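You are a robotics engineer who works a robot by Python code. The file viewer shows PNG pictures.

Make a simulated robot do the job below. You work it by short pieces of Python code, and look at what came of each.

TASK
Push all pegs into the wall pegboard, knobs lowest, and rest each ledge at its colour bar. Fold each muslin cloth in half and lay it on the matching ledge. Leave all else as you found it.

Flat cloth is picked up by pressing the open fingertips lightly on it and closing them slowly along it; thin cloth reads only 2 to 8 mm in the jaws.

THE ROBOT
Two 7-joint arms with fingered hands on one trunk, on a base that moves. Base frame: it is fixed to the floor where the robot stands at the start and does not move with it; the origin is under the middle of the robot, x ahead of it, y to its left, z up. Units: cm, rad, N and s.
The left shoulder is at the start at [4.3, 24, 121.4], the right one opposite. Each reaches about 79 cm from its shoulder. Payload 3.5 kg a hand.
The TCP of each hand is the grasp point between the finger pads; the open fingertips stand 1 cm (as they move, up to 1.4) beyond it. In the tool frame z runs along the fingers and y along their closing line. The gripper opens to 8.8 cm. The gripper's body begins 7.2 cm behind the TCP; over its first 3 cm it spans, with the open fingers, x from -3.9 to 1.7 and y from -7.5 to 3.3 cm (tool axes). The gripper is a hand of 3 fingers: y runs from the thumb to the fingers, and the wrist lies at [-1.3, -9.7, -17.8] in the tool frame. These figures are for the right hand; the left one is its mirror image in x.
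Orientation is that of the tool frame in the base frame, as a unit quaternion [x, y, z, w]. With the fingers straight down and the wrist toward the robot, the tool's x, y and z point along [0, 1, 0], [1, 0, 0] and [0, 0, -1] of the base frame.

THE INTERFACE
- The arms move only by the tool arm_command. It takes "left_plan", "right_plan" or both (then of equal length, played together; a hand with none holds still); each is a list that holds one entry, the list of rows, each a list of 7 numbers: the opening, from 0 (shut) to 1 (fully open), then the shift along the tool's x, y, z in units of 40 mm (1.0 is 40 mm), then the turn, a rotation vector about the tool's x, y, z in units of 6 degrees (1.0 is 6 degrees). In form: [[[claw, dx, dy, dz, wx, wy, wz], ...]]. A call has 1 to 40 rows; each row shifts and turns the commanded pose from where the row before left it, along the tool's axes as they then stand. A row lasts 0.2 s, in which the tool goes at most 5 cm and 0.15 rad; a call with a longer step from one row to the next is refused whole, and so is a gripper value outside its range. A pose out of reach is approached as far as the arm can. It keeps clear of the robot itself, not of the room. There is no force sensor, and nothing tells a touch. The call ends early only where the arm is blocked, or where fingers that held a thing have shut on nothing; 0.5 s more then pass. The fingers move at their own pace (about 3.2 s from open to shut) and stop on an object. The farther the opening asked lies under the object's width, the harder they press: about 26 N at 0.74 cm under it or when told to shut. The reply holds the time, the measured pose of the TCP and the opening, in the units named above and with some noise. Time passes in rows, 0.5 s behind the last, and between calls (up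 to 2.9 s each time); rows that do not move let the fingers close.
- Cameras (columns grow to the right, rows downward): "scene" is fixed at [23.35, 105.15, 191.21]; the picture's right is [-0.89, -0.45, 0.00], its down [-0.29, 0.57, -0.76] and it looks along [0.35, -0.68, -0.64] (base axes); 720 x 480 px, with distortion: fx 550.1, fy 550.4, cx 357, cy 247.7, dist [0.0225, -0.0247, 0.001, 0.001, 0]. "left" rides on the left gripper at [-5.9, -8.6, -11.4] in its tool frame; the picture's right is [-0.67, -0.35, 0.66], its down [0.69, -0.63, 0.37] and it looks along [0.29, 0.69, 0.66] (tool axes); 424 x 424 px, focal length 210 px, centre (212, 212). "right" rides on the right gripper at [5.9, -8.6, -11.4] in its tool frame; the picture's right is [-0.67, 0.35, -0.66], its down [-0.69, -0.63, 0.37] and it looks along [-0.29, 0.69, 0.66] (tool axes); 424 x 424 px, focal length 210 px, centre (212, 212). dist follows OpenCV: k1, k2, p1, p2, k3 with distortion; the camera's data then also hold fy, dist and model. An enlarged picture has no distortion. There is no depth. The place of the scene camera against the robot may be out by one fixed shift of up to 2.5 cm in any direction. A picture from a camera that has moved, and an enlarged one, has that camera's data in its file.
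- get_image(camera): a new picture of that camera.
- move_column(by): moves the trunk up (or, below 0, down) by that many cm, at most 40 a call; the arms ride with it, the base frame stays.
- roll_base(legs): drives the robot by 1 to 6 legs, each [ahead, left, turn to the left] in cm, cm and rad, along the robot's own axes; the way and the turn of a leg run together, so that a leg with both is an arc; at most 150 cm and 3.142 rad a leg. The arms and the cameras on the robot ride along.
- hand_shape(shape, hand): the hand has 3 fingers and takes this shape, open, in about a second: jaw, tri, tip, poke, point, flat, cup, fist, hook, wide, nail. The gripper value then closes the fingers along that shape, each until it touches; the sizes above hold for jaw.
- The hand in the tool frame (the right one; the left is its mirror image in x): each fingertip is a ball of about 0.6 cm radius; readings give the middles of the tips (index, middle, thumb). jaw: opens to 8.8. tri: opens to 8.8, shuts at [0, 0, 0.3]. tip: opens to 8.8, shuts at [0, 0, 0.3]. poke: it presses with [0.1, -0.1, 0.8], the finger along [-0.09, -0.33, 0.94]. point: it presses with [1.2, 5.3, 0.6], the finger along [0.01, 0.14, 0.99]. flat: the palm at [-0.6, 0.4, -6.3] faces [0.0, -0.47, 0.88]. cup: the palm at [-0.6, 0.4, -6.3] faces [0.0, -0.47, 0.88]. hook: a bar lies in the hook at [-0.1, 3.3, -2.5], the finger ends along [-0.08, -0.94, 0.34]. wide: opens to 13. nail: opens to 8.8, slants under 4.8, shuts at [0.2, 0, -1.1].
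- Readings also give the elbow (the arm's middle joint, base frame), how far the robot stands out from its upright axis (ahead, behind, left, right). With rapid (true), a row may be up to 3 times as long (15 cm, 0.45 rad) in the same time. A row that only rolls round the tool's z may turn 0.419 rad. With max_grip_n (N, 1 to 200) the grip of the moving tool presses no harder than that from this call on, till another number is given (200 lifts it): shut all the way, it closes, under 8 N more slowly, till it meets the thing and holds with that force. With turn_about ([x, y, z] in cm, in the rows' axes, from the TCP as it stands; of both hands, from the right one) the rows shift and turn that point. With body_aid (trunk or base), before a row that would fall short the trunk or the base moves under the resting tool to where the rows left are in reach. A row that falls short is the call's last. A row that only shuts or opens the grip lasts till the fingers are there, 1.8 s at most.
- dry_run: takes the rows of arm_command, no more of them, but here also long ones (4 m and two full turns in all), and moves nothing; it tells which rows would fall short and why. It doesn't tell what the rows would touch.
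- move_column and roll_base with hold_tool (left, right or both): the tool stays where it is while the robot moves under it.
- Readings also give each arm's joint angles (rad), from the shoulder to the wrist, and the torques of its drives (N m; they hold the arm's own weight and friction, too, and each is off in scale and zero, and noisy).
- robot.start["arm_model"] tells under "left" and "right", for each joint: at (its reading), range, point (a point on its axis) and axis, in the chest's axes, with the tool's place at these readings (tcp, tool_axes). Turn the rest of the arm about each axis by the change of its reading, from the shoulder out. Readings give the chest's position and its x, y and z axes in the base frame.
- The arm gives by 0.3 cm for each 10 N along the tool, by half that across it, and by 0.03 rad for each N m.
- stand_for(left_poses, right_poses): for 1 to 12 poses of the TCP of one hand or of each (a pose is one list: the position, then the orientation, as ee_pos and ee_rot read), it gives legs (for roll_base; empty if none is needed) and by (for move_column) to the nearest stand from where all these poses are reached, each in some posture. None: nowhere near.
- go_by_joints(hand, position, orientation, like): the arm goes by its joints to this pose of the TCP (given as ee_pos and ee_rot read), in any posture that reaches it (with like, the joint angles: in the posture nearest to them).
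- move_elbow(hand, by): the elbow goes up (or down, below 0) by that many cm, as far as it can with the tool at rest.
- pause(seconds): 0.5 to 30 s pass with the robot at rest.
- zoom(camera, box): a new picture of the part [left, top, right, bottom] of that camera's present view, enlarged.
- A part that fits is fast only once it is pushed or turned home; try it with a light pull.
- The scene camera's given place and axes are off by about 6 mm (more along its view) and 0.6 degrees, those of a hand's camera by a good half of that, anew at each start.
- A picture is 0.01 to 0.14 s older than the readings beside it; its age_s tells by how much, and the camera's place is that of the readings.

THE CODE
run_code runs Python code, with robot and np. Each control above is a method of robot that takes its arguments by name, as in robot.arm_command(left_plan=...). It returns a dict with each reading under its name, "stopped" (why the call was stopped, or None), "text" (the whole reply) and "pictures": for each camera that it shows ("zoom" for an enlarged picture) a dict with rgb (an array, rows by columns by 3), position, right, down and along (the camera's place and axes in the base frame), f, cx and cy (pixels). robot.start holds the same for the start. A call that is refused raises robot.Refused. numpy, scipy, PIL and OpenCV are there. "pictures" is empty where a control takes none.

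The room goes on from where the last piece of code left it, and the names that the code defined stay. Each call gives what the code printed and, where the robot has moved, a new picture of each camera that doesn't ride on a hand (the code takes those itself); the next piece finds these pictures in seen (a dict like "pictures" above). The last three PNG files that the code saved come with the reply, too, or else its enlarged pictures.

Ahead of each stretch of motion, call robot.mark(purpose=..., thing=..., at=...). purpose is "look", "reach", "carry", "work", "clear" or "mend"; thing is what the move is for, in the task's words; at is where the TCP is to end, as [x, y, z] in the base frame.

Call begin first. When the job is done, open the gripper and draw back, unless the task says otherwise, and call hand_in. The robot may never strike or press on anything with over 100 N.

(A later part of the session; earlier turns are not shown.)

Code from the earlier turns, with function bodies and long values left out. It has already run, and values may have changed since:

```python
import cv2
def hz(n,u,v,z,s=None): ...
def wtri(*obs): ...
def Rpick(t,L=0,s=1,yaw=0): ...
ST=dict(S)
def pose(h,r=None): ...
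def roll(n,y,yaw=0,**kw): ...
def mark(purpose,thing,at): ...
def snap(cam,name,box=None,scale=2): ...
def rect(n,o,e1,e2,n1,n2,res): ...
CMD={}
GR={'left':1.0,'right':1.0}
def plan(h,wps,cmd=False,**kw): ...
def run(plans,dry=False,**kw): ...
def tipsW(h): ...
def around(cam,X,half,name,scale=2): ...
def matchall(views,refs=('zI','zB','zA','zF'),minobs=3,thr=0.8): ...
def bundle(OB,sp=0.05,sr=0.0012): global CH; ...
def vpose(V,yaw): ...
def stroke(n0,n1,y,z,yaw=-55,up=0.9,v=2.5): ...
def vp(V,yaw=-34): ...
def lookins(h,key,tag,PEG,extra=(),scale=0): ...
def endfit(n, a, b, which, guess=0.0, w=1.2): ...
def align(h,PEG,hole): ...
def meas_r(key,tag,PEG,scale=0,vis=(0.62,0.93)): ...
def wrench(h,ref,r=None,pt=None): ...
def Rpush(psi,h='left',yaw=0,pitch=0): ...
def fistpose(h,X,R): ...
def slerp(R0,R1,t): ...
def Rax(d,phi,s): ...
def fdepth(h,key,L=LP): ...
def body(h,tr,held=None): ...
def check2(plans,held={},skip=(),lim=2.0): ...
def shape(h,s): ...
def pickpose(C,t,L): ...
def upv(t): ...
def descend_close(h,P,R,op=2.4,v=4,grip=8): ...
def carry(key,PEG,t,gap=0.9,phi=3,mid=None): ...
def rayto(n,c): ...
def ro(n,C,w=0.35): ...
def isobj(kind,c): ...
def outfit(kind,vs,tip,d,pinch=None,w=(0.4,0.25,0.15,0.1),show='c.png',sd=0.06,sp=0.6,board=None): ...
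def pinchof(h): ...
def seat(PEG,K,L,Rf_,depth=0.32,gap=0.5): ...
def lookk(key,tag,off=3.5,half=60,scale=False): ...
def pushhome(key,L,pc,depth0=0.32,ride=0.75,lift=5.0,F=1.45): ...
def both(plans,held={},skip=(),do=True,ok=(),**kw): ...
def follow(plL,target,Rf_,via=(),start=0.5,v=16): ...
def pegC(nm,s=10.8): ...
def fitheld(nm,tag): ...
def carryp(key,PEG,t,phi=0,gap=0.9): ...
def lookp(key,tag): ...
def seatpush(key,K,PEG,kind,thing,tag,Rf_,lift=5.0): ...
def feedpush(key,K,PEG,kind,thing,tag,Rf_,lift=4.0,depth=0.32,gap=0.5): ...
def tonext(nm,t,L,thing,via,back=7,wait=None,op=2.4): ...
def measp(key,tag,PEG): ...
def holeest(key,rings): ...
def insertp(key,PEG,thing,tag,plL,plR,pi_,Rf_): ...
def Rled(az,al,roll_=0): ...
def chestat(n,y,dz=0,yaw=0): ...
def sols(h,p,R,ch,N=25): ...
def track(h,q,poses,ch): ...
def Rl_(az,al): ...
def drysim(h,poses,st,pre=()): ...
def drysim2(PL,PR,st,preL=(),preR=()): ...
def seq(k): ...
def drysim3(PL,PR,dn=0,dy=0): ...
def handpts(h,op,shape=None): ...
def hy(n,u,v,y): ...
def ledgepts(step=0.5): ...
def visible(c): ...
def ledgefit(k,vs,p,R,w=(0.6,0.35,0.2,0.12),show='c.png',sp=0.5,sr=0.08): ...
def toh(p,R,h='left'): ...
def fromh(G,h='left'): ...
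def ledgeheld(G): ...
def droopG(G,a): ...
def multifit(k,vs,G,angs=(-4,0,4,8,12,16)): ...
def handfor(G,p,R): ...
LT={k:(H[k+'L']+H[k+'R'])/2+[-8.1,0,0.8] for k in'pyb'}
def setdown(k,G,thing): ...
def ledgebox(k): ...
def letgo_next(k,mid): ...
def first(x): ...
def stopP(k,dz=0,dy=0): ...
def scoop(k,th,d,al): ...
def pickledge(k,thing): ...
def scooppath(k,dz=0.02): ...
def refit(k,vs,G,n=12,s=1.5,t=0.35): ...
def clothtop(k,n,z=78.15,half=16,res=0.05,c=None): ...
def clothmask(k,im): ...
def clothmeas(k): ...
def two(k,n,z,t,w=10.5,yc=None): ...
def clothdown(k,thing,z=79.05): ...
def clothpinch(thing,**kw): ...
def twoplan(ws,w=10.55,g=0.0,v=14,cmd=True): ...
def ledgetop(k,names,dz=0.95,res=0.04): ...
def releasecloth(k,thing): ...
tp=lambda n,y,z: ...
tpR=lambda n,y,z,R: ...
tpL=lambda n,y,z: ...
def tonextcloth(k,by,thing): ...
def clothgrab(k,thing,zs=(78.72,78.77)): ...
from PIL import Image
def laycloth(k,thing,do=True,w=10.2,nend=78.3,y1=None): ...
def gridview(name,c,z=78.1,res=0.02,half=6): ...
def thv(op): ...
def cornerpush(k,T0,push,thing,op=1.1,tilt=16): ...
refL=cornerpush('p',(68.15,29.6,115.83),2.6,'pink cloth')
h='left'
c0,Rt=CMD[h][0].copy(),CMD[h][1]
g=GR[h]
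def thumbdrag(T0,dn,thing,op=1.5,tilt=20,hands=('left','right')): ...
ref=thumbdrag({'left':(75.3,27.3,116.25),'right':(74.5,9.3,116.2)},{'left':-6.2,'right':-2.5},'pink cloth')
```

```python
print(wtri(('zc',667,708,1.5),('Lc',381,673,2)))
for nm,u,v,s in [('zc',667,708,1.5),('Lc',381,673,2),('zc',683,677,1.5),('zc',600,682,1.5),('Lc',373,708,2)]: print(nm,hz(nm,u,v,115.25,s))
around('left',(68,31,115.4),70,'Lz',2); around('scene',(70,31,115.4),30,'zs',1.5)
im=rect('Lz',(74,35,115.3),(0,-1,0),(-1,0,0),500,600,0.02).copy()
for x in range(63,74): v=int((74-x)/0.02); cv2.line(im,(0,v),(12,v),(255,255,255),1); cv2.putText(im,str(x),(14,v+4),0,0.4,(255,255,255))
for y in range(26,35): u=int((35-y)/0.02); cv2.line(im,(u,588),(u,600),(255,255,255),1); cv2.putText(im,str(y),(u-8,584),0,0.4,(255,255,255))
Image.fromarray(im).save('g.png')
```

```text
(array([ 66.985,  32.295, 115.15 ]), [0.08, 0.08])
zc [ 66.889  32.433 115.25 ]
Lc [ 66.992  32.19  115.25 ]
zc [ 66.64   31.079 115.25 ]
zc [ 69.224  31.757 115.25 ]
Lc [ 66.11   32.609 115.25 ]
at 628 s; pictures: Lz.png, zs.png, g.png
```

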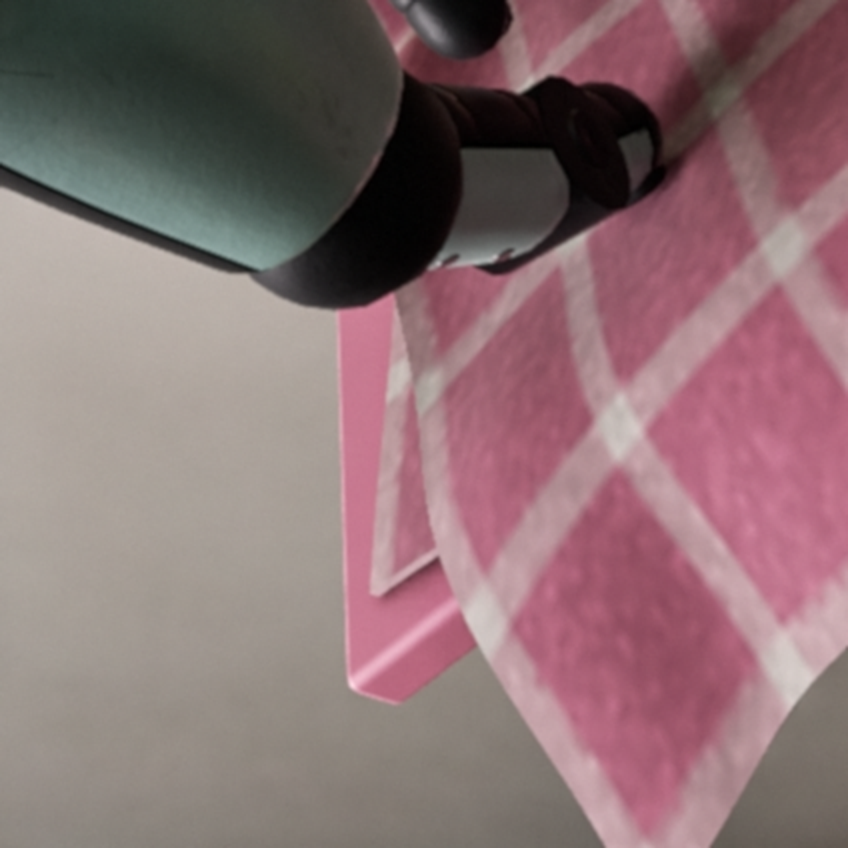

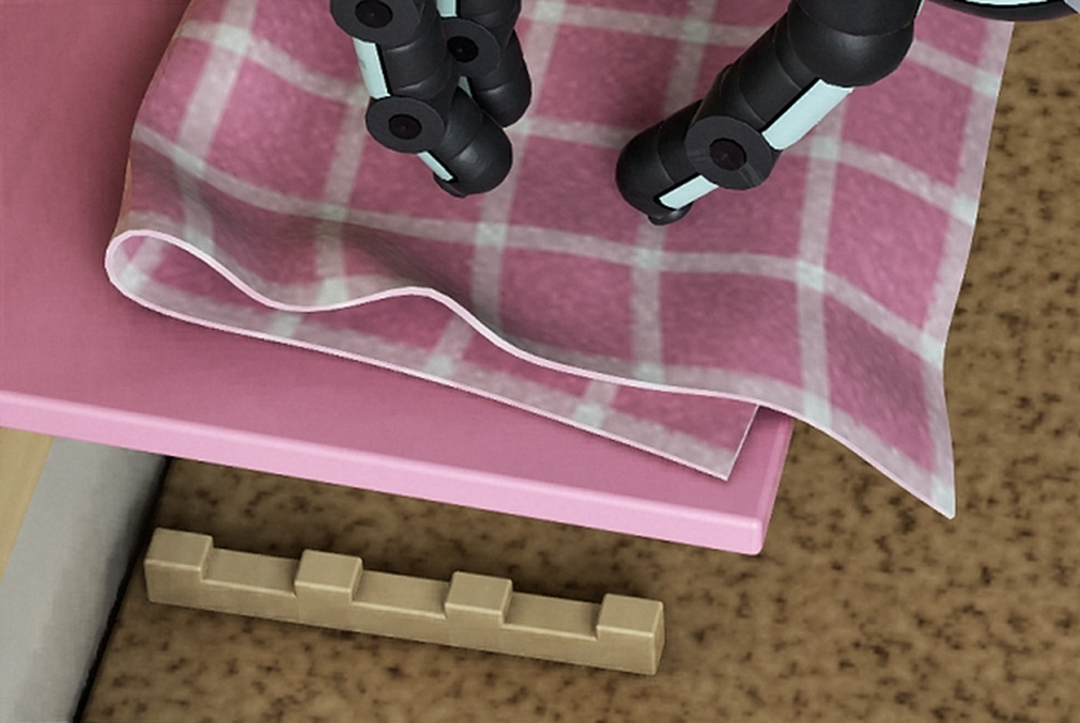

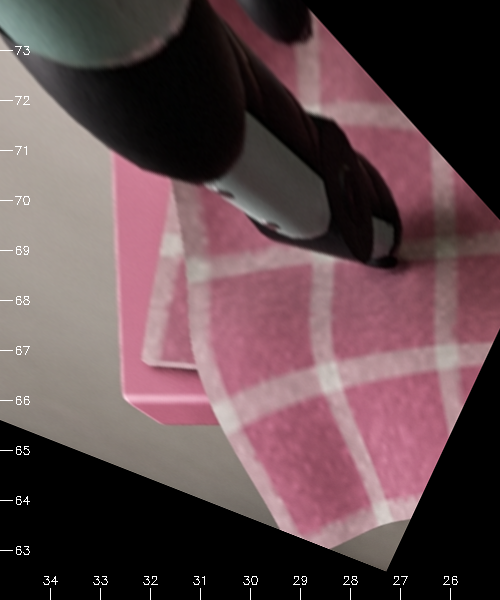

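```python
h='left'; op=2.95; g=op/8.8; Ry=Rpick(3.6,0,1,-35); T=np.array([67.45,31.72,115.8]); P=T-Ry@thv(op)+[0.1,0.18,0]
c0,R0=CMD[h]
pl={h:plan(h,[(c0+[0,0.1,1.6],R0,1.6,6),(P+[0,-0.3,2.6],Ry,op,8),(P+[0,0,1.3],Ry,op,5)],cmd=True)}
mark('mend','pink cloth',P); r=both(pl,ok=[('thumb','Lp')],max_grip_n=10); refL=dict(ST); t=tipsW(h); print(t)
around('left',(68,31,115.4),90,'Lz',1.6); around('scene',(70,31,115.4),30,'zs',1.3)
```

```text
left rows 12 ikerr 0.00 step 0.18 q [ 1.34  0.74 -0.58  1.46  1.7  -1.73  0.74] elb [ 43.  55. 120.] near: {('thip', 'Lp'): (0.86, 0), ('thumb', 'Lp'): (-0.02, 0), ('thumb', 'pL'): (0.98, 0), ('idx', 'Lp'): (0.92, 0), ('mid', 'Lp'): (0.92, 0)}
arms: {}
dry: ok
left t 630.5 p [ 69.23  30.55 117.34] err [-0.02 -0.16 -0.16] [ 0.2 -0.1 -0.3] open 2.85 q [ 1.33  0.73 -0.56  1.48  1.7  -1.75  0.76] tq [14.35, 4.79, 5.38, 1.8, -0.05, 0.18, 0.0] tips [[-0.49, 2.03, 0.29], [0.92, 2.13, 0.27], [0.05, -2.19, 0.26]]
[[ 70.613  28.972 117.175]
 [ 71.508  30.066 117.207]
 [ 67.486  31.847 116.944]]
at 631 s; pictures: scene, Lz.png, zs.png
```

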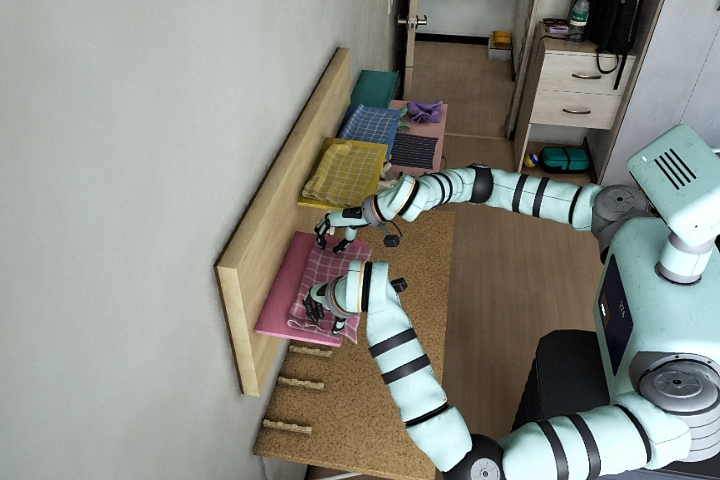

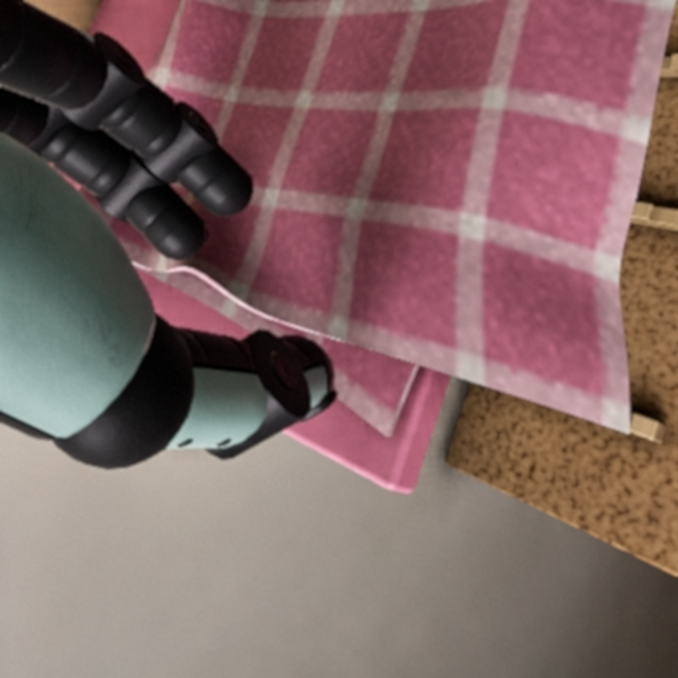

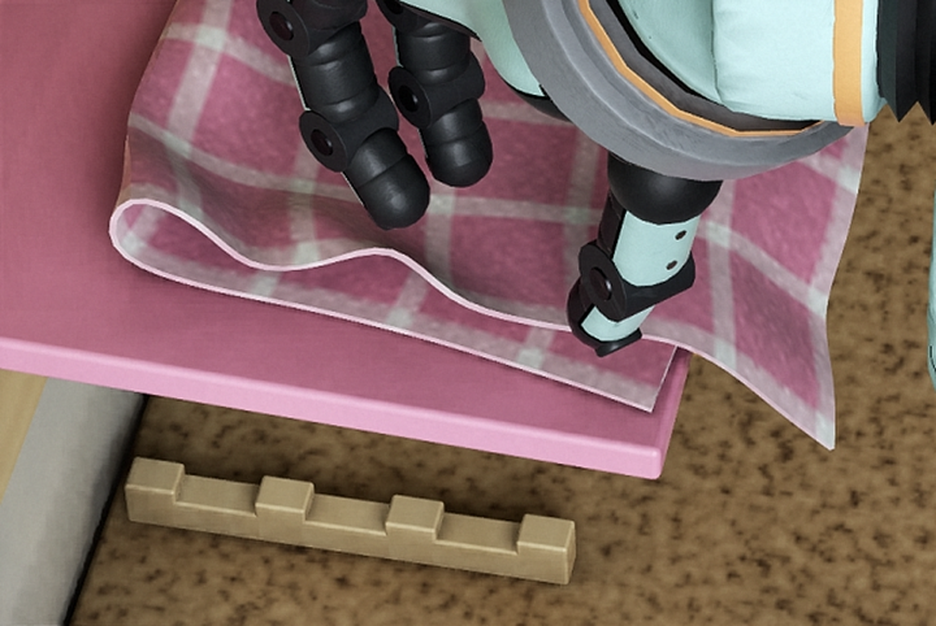

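```python
h='left'; c0=CMD[h][0].copy()+[0,-0.12,0]
run({h:(*CMD[h],[(c0+[0,0,dz],Ry,g) for dz in(-0.5,-0.95,-1.3)])}); F=wrench(h,refL)[0]; print('F',F,tipsW(h))
if F[2]>-2.5:
    run({h:(*CMD[h],[(CMD[h][0]+[0,0,-0.12],Ry,g)])}); F=wrench(h,refL)[0]; print('F',F,tipsW(h))
around('scene',(70,31,115.4),30,'zs0',1.3)
Tc=CMD[h][0]+Ry@thv(op)
def spread(ops):
    tr=[]
    for o in ops:
        d=o+1.24; yaw=-np.degrees(np.arcsin(2.41/d)); R_=Rpick(3.3,0,1,yaw); tr.append((Tc-R_@thv(o),R_,o/8.8))
    run({'left':(*CMD['left'],tr)},max_grip_n=15); print('F',wrench('left',refL)[0],tipsW('left'))
if F[2]<-1.5: spread([3.3,3.3,3.65,3.65,4.0,4.0,4.35,4.35,4.7,4.7])
around('left',(69,31,115.4),110,'Lz',1.6); around('scene',(70,31,115.4),30,'zs',1.3)
```

```text
left t 631.4 p [ 69.21  30.41 116.13] err [-0.04 -0.18 -0.07] [ 0.3 -0.2 -0.3] open 2.89 q [ 1.31  0.72 -0.57  1.49  1.67 -1.73  0.75] tq [14.17, 3.69, 4.39, 1.45, 0.04, 0.17, -0.02] tips [[-0.49, 2.03, 0.29], [0.93, 2.08, 0.32], [0.05, -2.19, 0.26]]
F [ 0.6 -1.  -2.2] [[ 70.592  28.832 115.967]
 [ 71.454  29.962 115.948]
 [ 67.465  31.707 115.732]]
left t 631.8 p [ 69.16  30.45 116.1 ] err [-0.09 -0.14  0.02] [ 0.2 -0.1 -0.3] open 2.92 q [ 1.31  0.72 -0.57  1.49  1.67 -1.73  0.75] tq [12.22, 4.23, 3.88, 1.64, -0.04, 0.1, -0.04] tips [[-0.49, 2.03, 0.29], [0.91, 2.08, 0.4], [0.05, -2.19, 0.26]]
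F [ 1.3 -1.1 -4. ] [[ 70.55   28.866 115.935]
 [ 71.405  29.976 115.834]
 [ 67.422  31.741 115.704]]
left t 634.3 p [ 70.12  30.39 116.12] err [-0.13 -0.19 -0.  ] [-0.1 -0.4 -0.3] open 4.96 q [ 1.34  0.72 -0.63  1.5   1.57 -1.75  0.97] tq [12.91, 3.69, 3.95, 0.86, -0.01, -0.14, -0.07] tips [[-0.56, 2.84, 0.38], [0.91, 2.97, 0.32], [-0.06, -3.31, 0.31]]
F [ 0.6  0.2 -4. ] [[ 72.496  28.71  115.925]
 [ 73.215  29.998 115.995]
 [ 67.103  31.689 115.595]]
at 634 s; pictures: scene, zs0.png, Lz.png, zs.png
```

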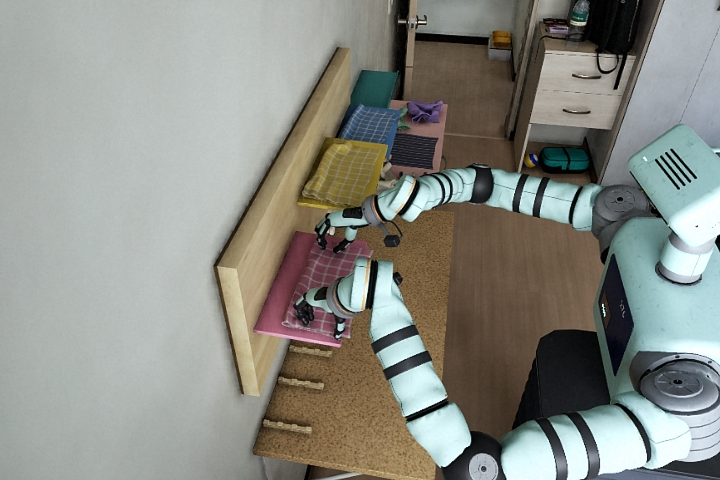

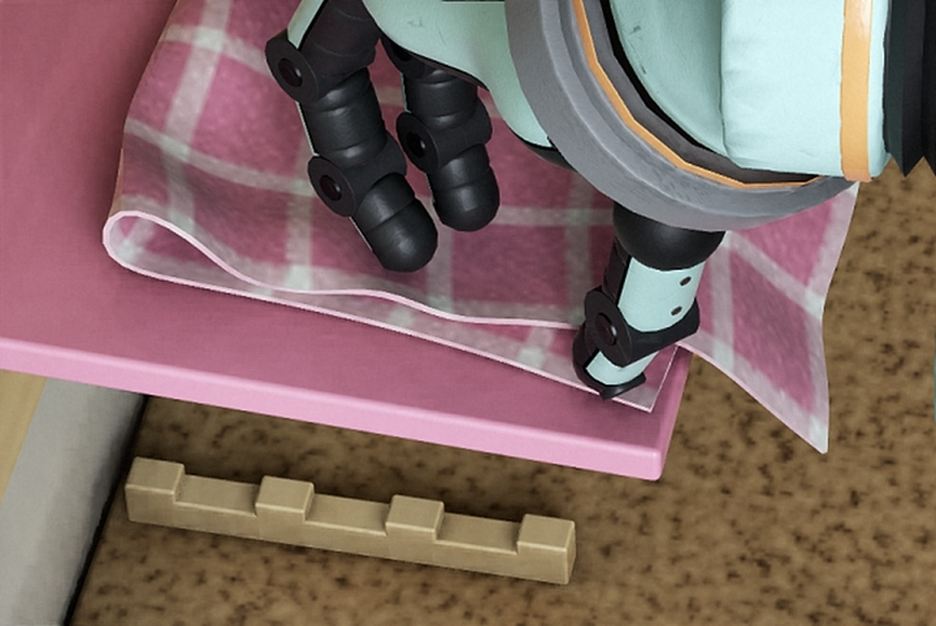

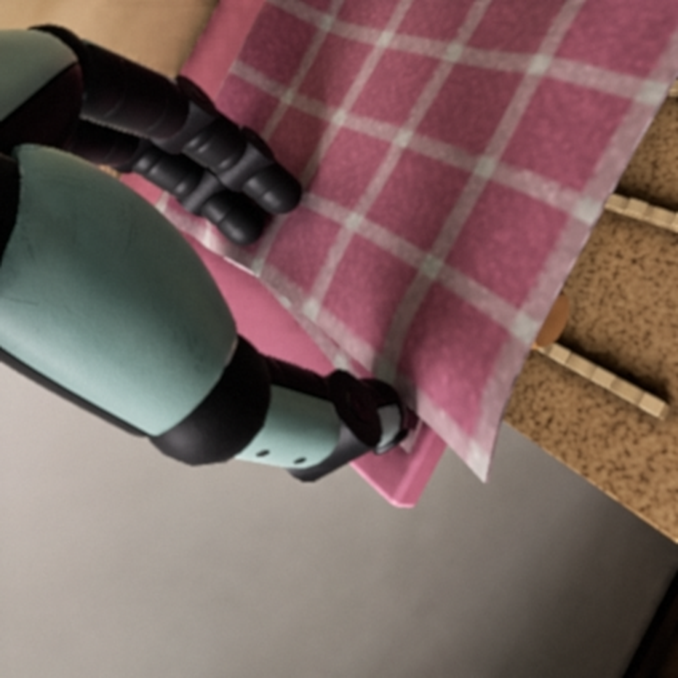

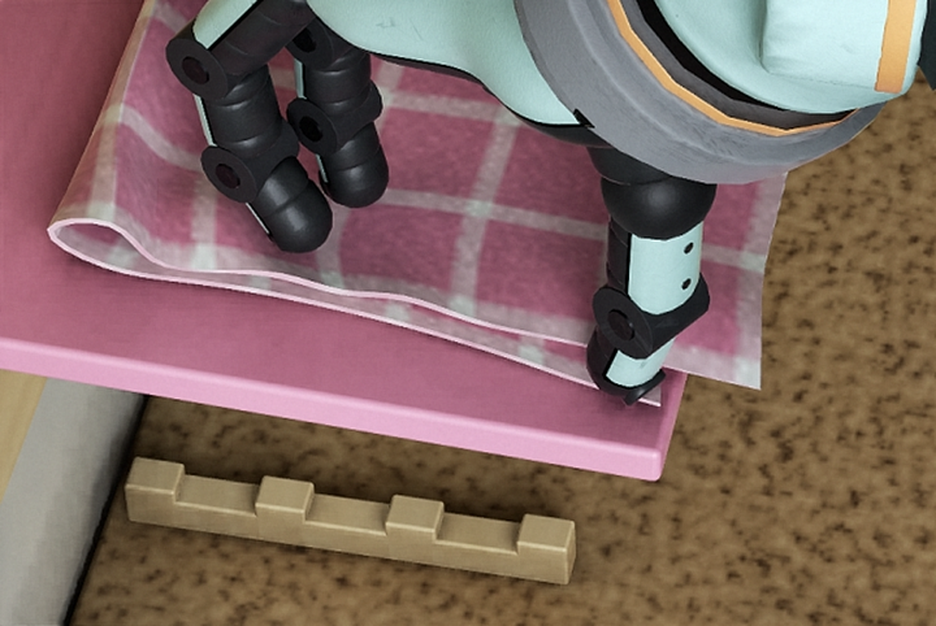

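```python
Tc=Tc+[0.15,0,0.0]
spread([5.25,5.25,5.6,5.6,5.95,5.95,6.3,6.3,6.6,6.6])
around('left',(69,31,115.4),120,'Lz',1.6); around('scene',(72,27,115.4),44,'zs',1.3)
```

```text
left t 636.9 p [ 71.32  30.44 116.11] err [-0.09 -0.15 -0.07] [-0.1 -0.2 -0. ] open 6.55 q [ 1.37  0.7  -0.66  1.45  1.52 -1.76  1.07] tq [13.3, 4.33, 4.36, 1.12, -0.09, -0.07, -0.02] tips [[-0.44, 3.93, 0.41], [0.87, 3.9, 0.24], [0.01, -4.0, 0.25]]
F [ 0.7  0.4 -2.7] [[ 74.945  28.801 115.94 ]
 [ 75.31   30.06  116.107]
 [ 67.543  31.669 115.617]]
at 637 s; pictures: scene, Lz.png, zs.png
```

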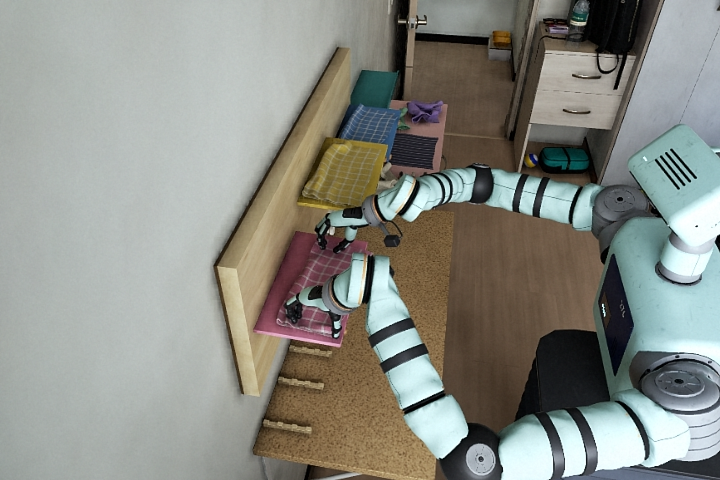

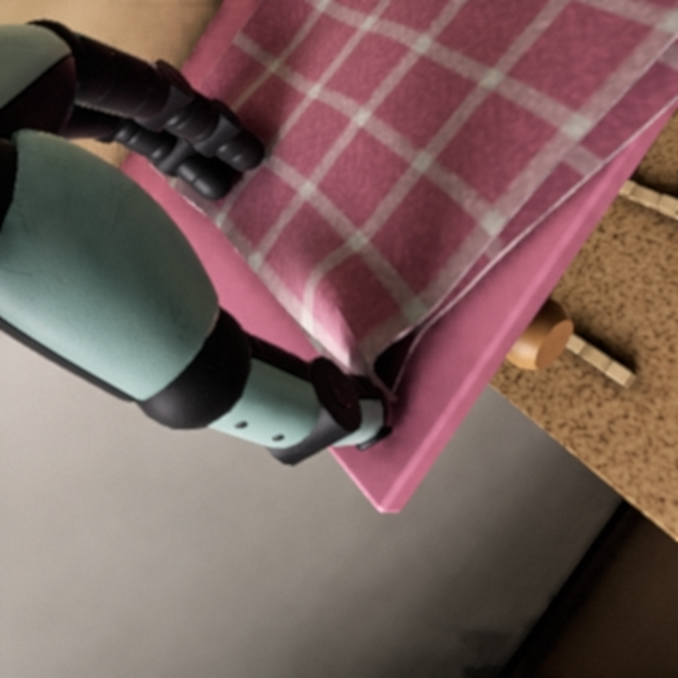

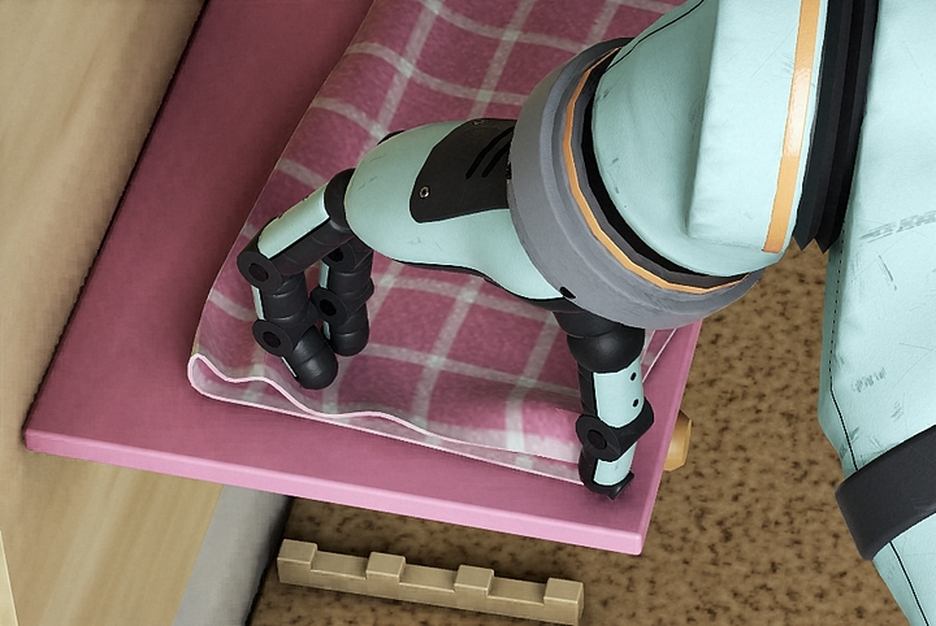

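```python
h='right'; c0,R0=CMD[h][0].copy(),CMD[h][1]; mark('mend','pink cloth',c0+[2.9,0,0.1])
run({h:(*CMD[h],[(c0+np.array([2.9,0,0.17])*s,R0,GR[h]) for s in np.linspace(0,1,11)[1:]])}); print(wrench('right',ref)[0])
pls={}
for N in (0,1):
    for h in('left','right'):
        p0,R0_=CMD[h]; o=GR[h]*8.8; yy=28.5 if h=='left' else 8.5
        pls[h]=plan(h,[(p0+[-0.1,0.15 if h=='left' else 0,1.5],R0_,o,4),(p0+[-2.5,0,4.2],R0_,o,9),((61,yy,122),Rpick(28),3.3,14)],cmd=True,N=None if N==0 else Nn)
    Nn=max(len(p[2]) for p in pls.values())
mark('clear','pink cloth',(61,28.5,122)); r=both(pls,ok=[('thumb','Lp'),('idx','Lp'),('mid','Lp')])
around('scene',LT['p']+[0,0,1],65,'zc',1.5); snap('left','Lc'); snap('right','Rc',None,0); ledgetop('p',['Lc','Rc','zc'],dz=0.6)
```

```text
right t 639.2 p [ 76.09   9.32 116.9 ] err [-0.1  -0.2   0.19] [ 0.1 -0.   0.1] open 1.44 q [ 1.41  0.66 -0.83  1.46  1.08 -1.61  1.43] tq [13.47, 4.31, 4.17, 0.82, -0.3, -0.06, 0.06] tips [[0.48, 1.29, 0.37], [-0.96, 1.34, 0.25], [-0.05, -1.36, 0.28]]
[ 1.  -0.6 -2.1]
left rows 12 ikerr 0.00 step 0.22 q [ 1.44  0.87 -0.84  2.14  1.36 -2.15  2.04] elb [ 42.  57. 124.] near: {('thip', 'Lp'): (0.95, 0), ('thumb', 'Lp'): (-0.3, 0), ('idx', 'Lp'): (0.02, 0), ('idx', 'pL'): (0.93, 0), ('mid', 'Lp'): (0.02, 0)}
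right rows 12 ikerr 0.00 step 0.13 q [ 1.4   0.89 -0.79  2.16  1.35 -2.13  1.99] elb [ 41. -19. 123.] near: {('thip', 'Lp'): (0.84, 0), ('thumb', 'Lp'): (-0.03, 0), ('idx', 'Lp'): (0.87, 0), ('mid', 'Lp'): (0.87, 0)}
arms: {}
dry: ok
left t 642.1 p [ 60.93  28.37 121.78] err [-0.07 -0.13 -0.22] [ 0.1 -0.1 -0.1] open 3.37 q [ 1.44  0.86 -0.83  2.15  1.37 -2.17  2.06] tq [12.31, 2.91, 5.61, -0.84, -0.48, -0.14, -0.03] tips [[-0.56, 2.29, 0.28], [0.86, 2.28, 0.26], [-0.01, -2.26, 0.2]]
right t 642.1 p [ 61.01   8.26 121.95] err [ 0.01 -0.24 -0.05] [0.  0.1 0.2] open 3.15 q [ 1.41  0.91 -0.79  2.17  1.36 -2.12  2.  ] tq [12.25, 3.49, 5.01, -1.01, -0.44, -0.24, 0.15] tips [[0.43, 2.29, 0.4], [-0.84, 2.15, 0.35], [-0.16, -2.31, 0.26]]
at 642 s; pictures: scene, zc.png, Lc.png, c.png
```

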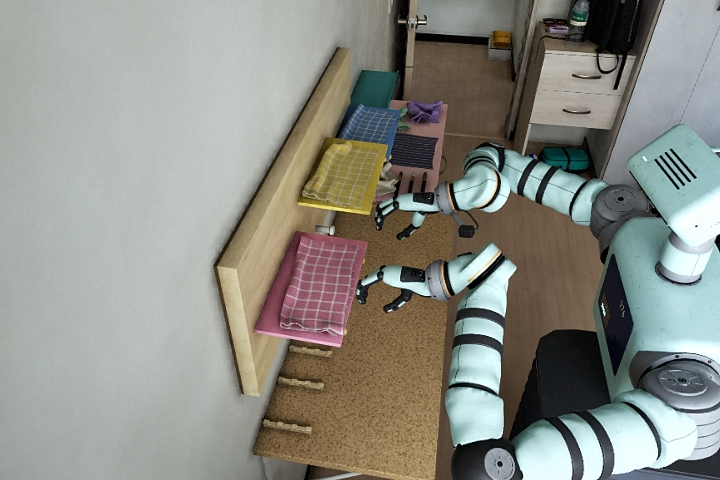

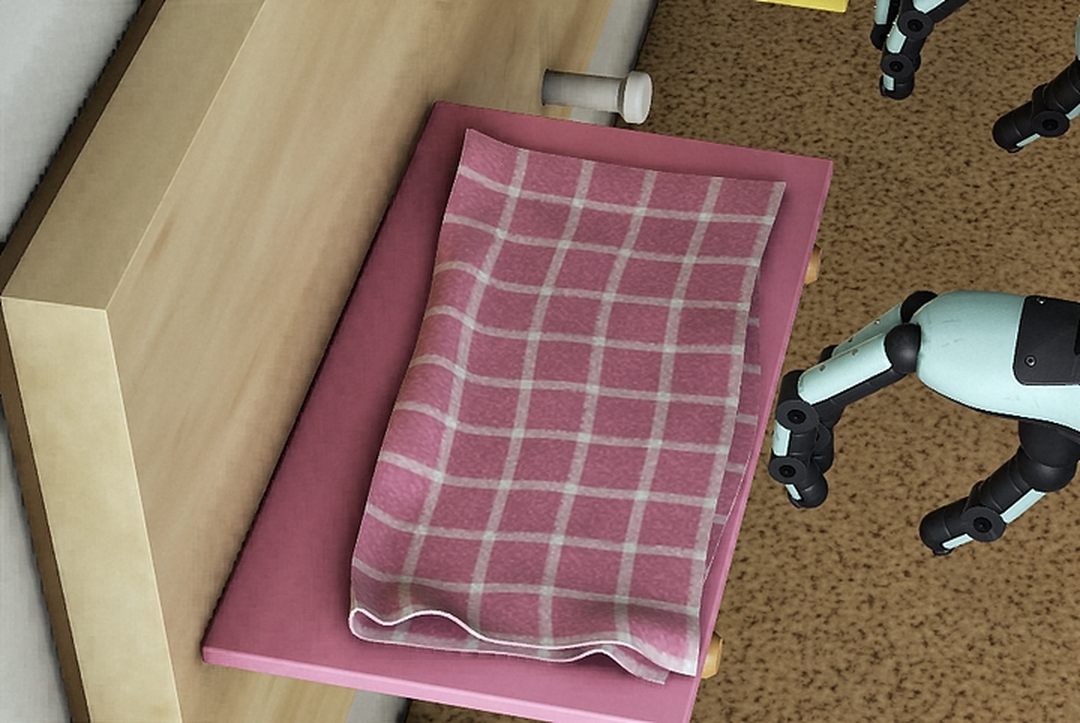

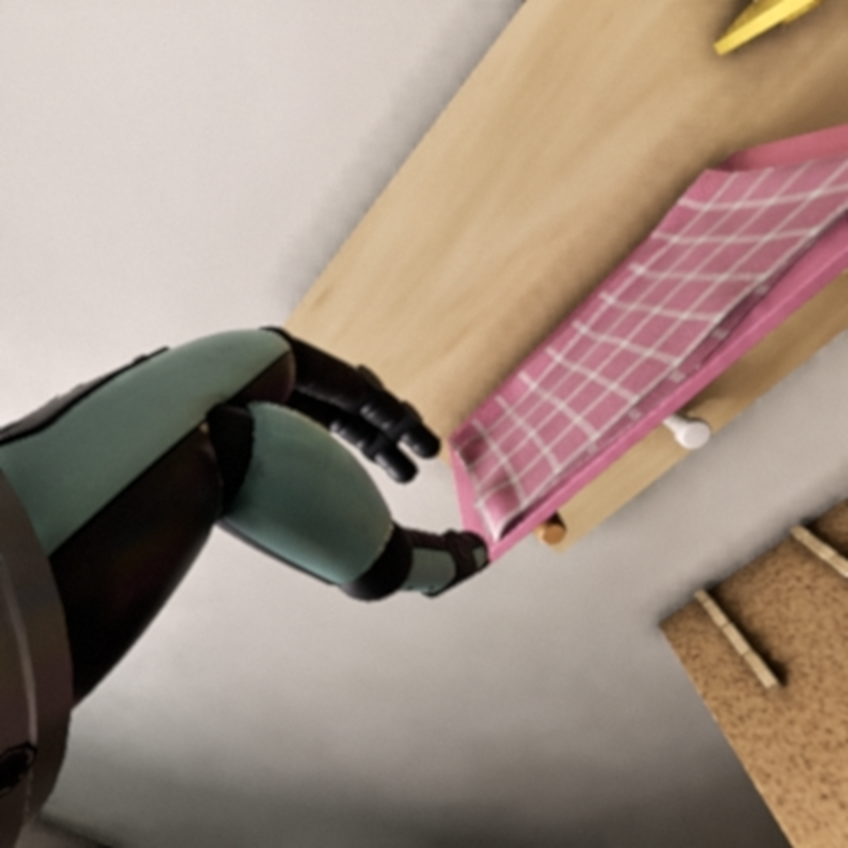

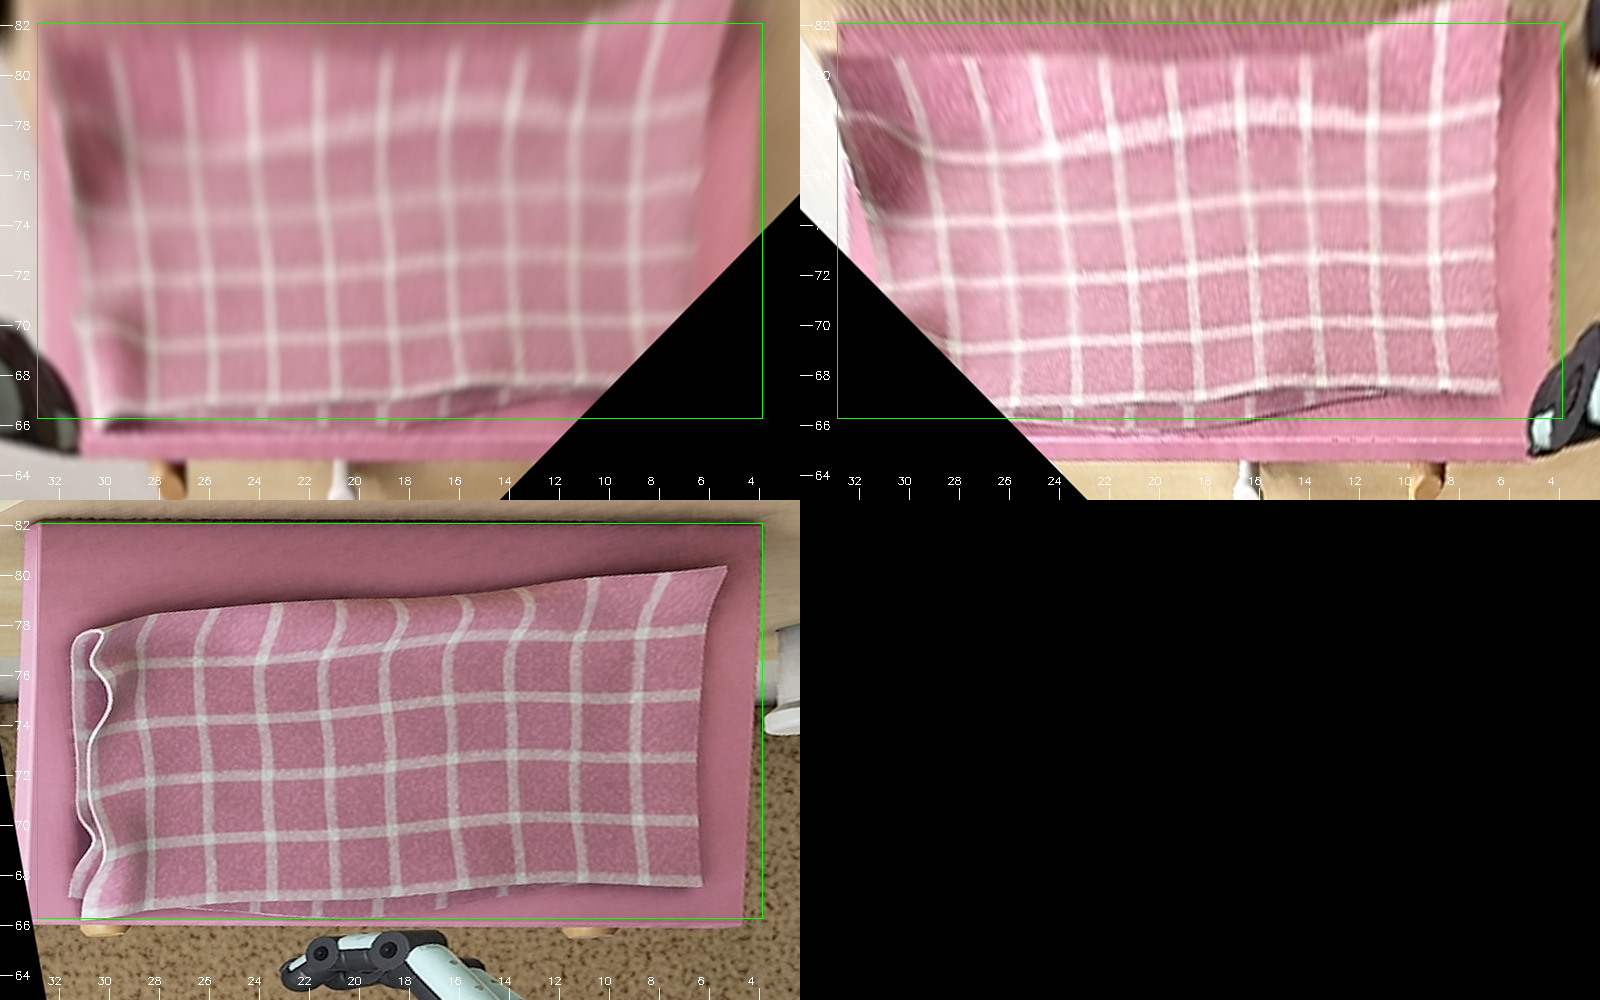

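```python
around('scene',LT['y']+[0,0,1],45,'zy',1.5); around('scene',LT['b']+[0,0,1],36,'zb',1.5)
ledgetop('y',['zy','zy'],dz=0.55); a=np.array(Image.open('c.png'))[:,:800]; ledgetop('b',['zb','zb'],dz=0.55); b=np.array(Image.open('c.png'))[:,:800]; Image.fromarray(np.hstack([a,b])).save('c.png')
```

```text
at 642 s; pictures: zy.png, zb.png, c.png
```

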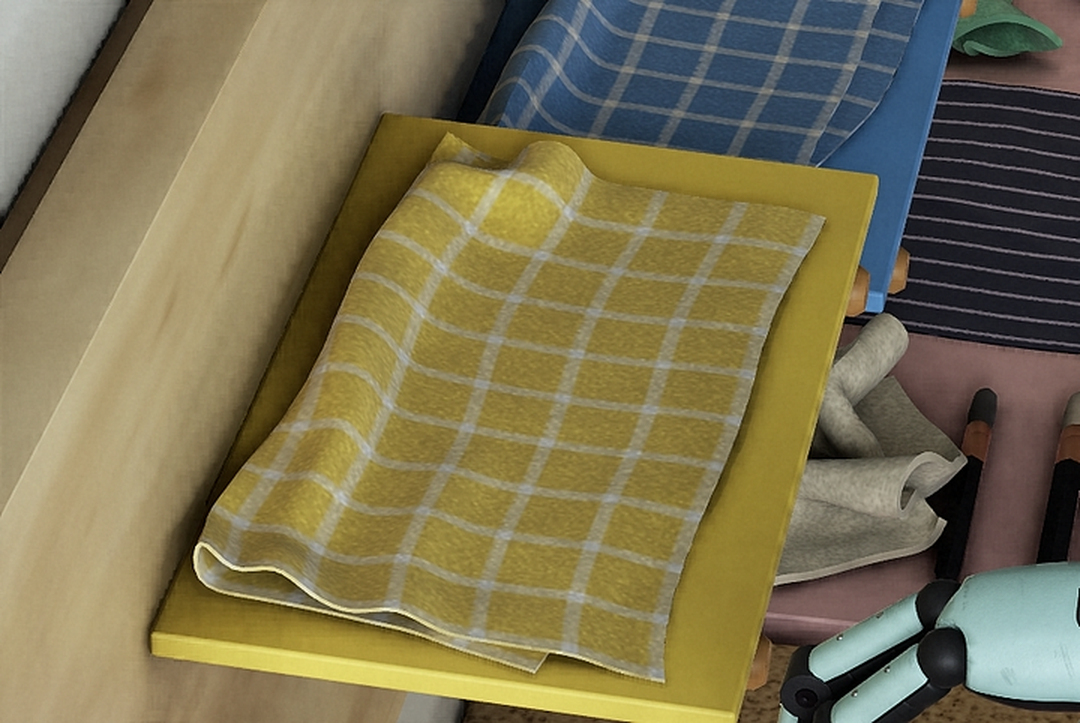

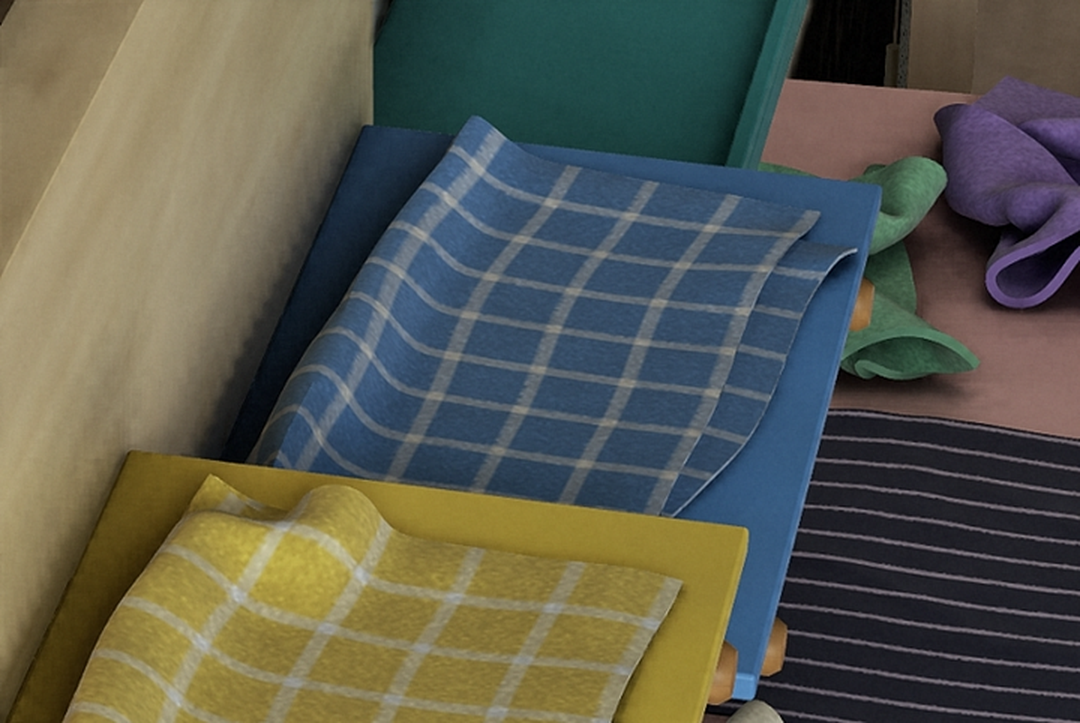

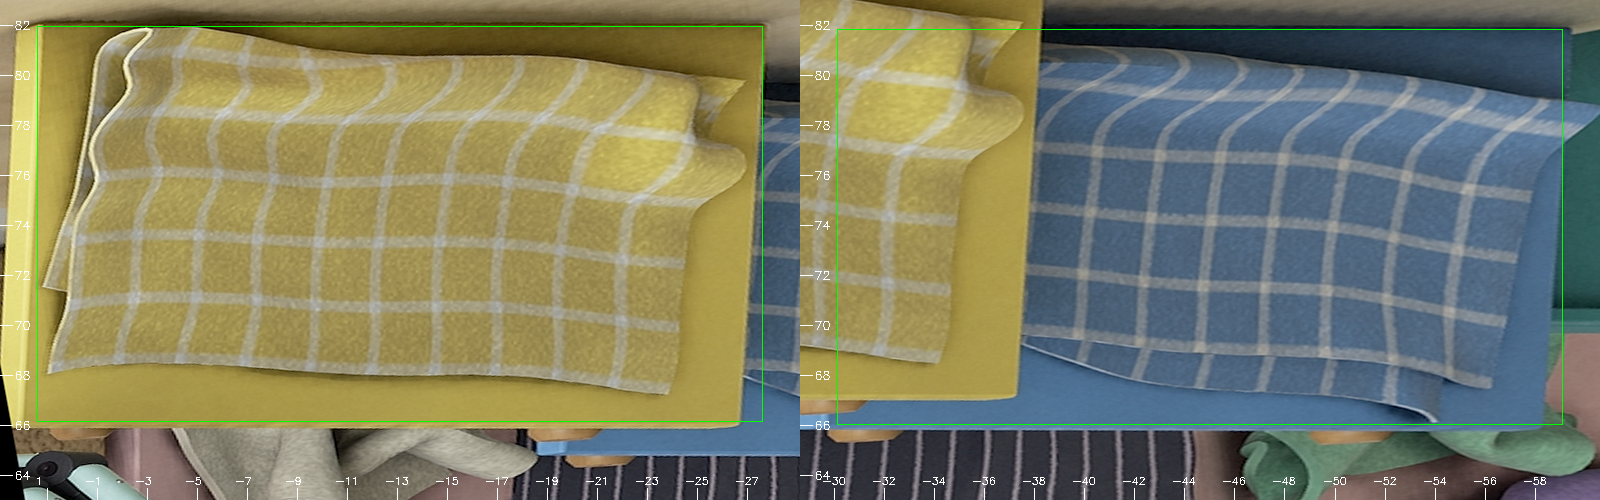

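```python
pls={}
for N in (0,1):
    pls['left']=plan('left',[((59.5,28.5,126.5),Rpick(22,0,1,-20),2.95,9)],cmd=True,N=None if N==0 else Nn); pls['right']=plan('right',[((57,5,123),Rpick(30),3.3,9)],cmd=True,N=None if N==0 else Nn)
    Nn=max(len(p[2]) for p in pls.values())
mark('mend','yellow cloth',(59.5,1,126.5)); r=both(pls)
if r and not r['stopped']: roll(9.8,-8.3); print(pose('left')[0],pose('right')[0])
snap('left','Lc'); around('scene',(73,0,121.5),24,'zs',1.5)
```

```text
left rows 5 ikerr 0.00 step 0.15 q [ 1.42  0.95 -0.6   2.07  1.57 -1.83  1.5 ] elb [ 41.  59. 125.] near: {}
right rows 5 ikerr 0.00 step 0.05 q [ 1.38  1.06 -0.74  2.35  1.45 -2.15  2.08] elb [ 39. -24. 125.] near: {}
arms: {}
dry: ok
left t 643.6 p [ 59.45  28.36 126.32] err [-0.05 -0.14 -0.18] [ 0.2 -0.  -0.2] open 3.0 q [ 1.42  0.93 -0.58  2.08  1.58 -1.86  1.51] tq [11.27, 2.89, 5.3, -0.92, -0.44, 0.1, 0.01] tips [[-0.53, 2.13, 0.34], [0.82, 2.06, 0.3], [-0.04, -2.17, 0.23]]
right t 643.6 p [ 56.95   4.75 122.98] err [-0.05 -0.25 -0.02] [ 0.   0.  -0.1] open 3.15 q [ 1.38  1.07 -0.73  2.36  1.47 -2.16  2.08] tq [9.92, 3.87, 4.13, -1.26, -0.49, -0.19, 0.08] tips [[0.43, 2.29, 0.4], [-0.84, 2.15, 0.35], [-0.16, -2.31, 0.26]]
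roll None [10.093 -8.524 -0.003] t 646.0
[ 59.421   0.338 126.34 ] [ 56.88  -23.225 122.95 ]
at 646 s; pictures: scene, Lc.png, zs.png
```

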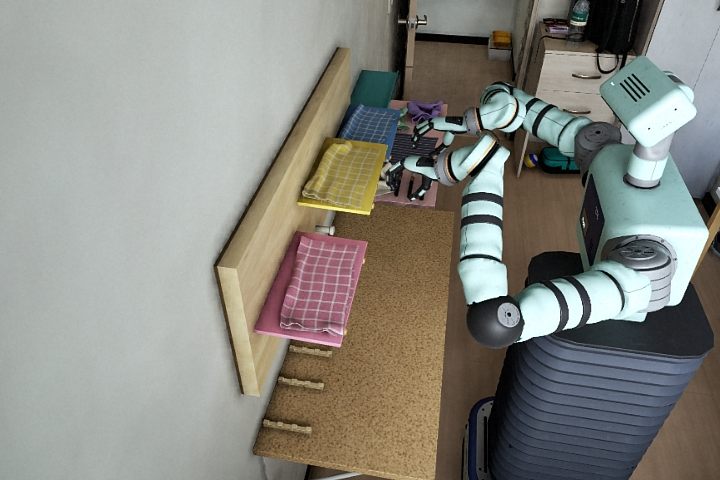

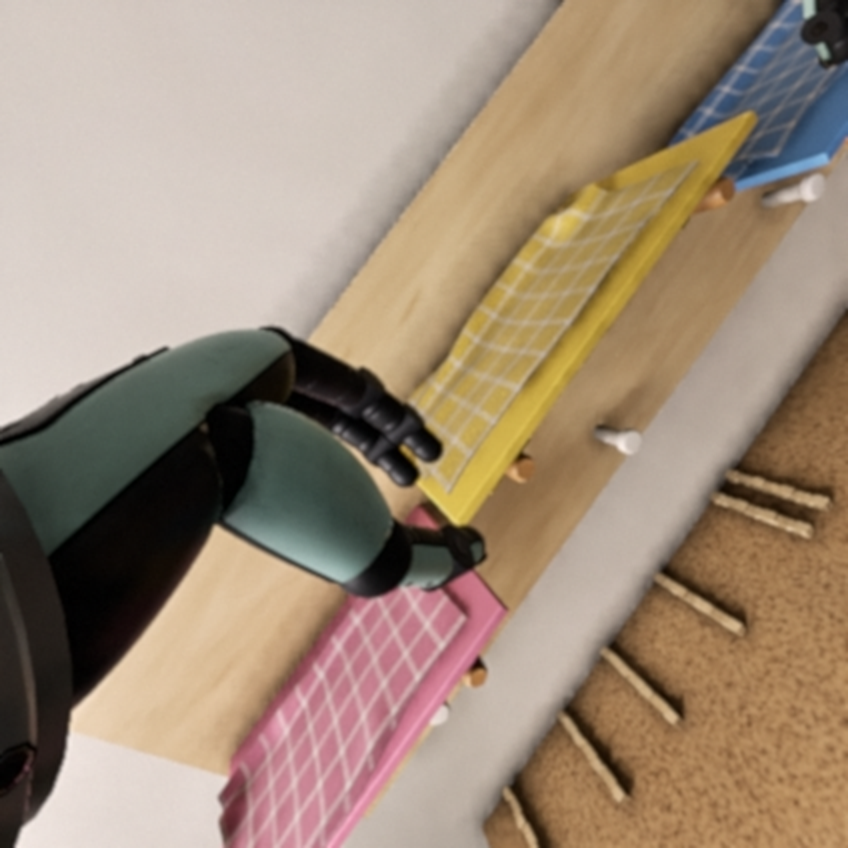

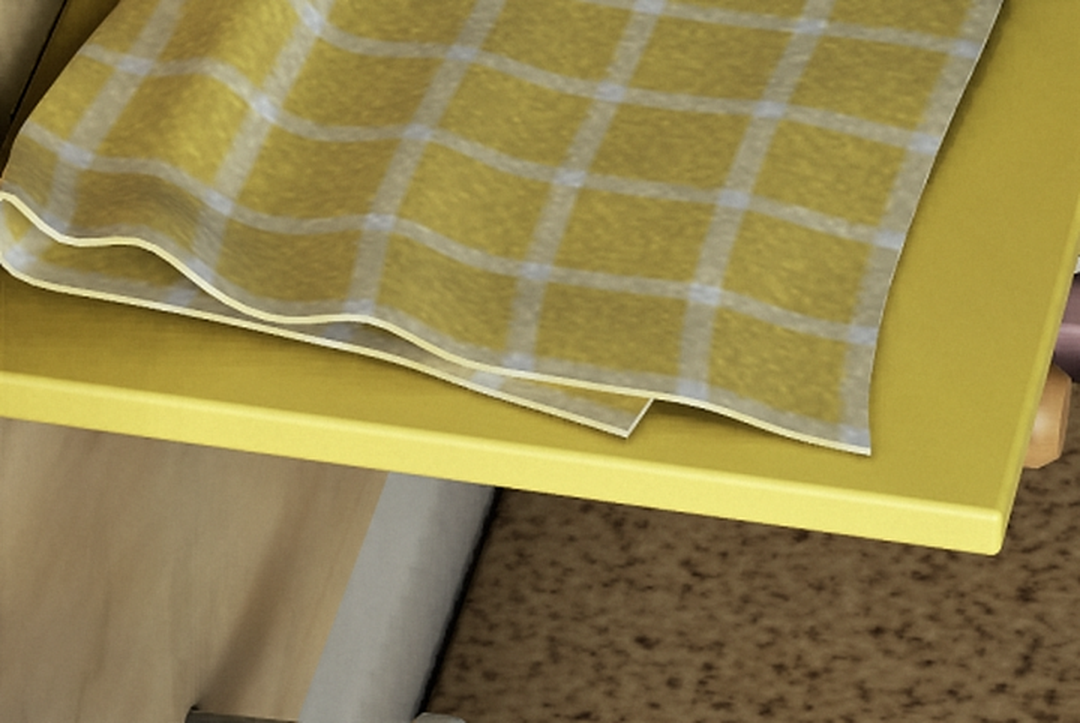

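```python
h='left'; op=2.95; g=op/8.8; Ry=Rpick(3.8,0,1,-40); T=np.array([71.9,0.8,121.93]); P=T-Ry@thv(op)+[0.1,0.2,0]
pl={h:plan(h,[(P+[-5,0.2,4.2],Rpick(10,0,1,-35),op,12),(P+[0,0,1.6],Ry,op,7)])}
mark('mend','yellow cloth',P); r=both(pl,max_grip_n=10); refL=dict(ST); t=tipsW(h); print(t)
around('left',(72,0.5,121.4),70,'Lz',2); around('scene',(73,0,121.5),24,'zs',1.5)
im=rect('Lz',(76,4,121.45),(0,-1,0),(-1,0,0),500,600,0.0167).copy()
for x in range(67,76): v=int((76-x)/0.0167); cv2.line(im,(0,v),(12,v),(255,255,255),1); cv2.putText(im,str(x),(14,v+4),0,0.4,(255,255,255))
for y in range(-3,4): u=int((4-y)/0.0167); cv2.line(im,(u,588),(u,600),(255,255,255),1); cv2.putText(im,str(y),(u-8,584),0,0.4,(255,255,255))
for q in t: cv2.circle(im,(int((4-q[1])/0.0167),int((76-q[0])/0.0167)),4,(0,255,0),-1)
Image.fromarray(im).save('g.png')
```

```text
left rows 10 ikerr 0.00 step 0.19 q [ 1.6   0.57 -0.57  1.    1.75 -1.75  0.49] elb [ 45.  20. 126.] near: {}
arms: {}
dry: ok
left t 648.4 p [ 73.63  -0.19 123.9 ] err [ 0.04  0.15 -0.04] [-0.2 -0.  -0.1] open 3.0 q [ 1.6   0.58 -0.57  1.02  1.76 -1.75  0.51] tq [16.06, 4.09, 3.64, 2.12, 0.1, 0.21, -0.01] tips [[-0.53, 2.13, 0.34], [0.82, 2.06, 0.3], [-0.04, -2.17, 0.23]]
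[[ 74.928  -1.975 123.707]
 [ 75.741  -0.895 123.74 ]
 [ 71.954   1.165 123.523]]
at 648 s; pictures: scene, Lz.png, zs.png, g.png
```

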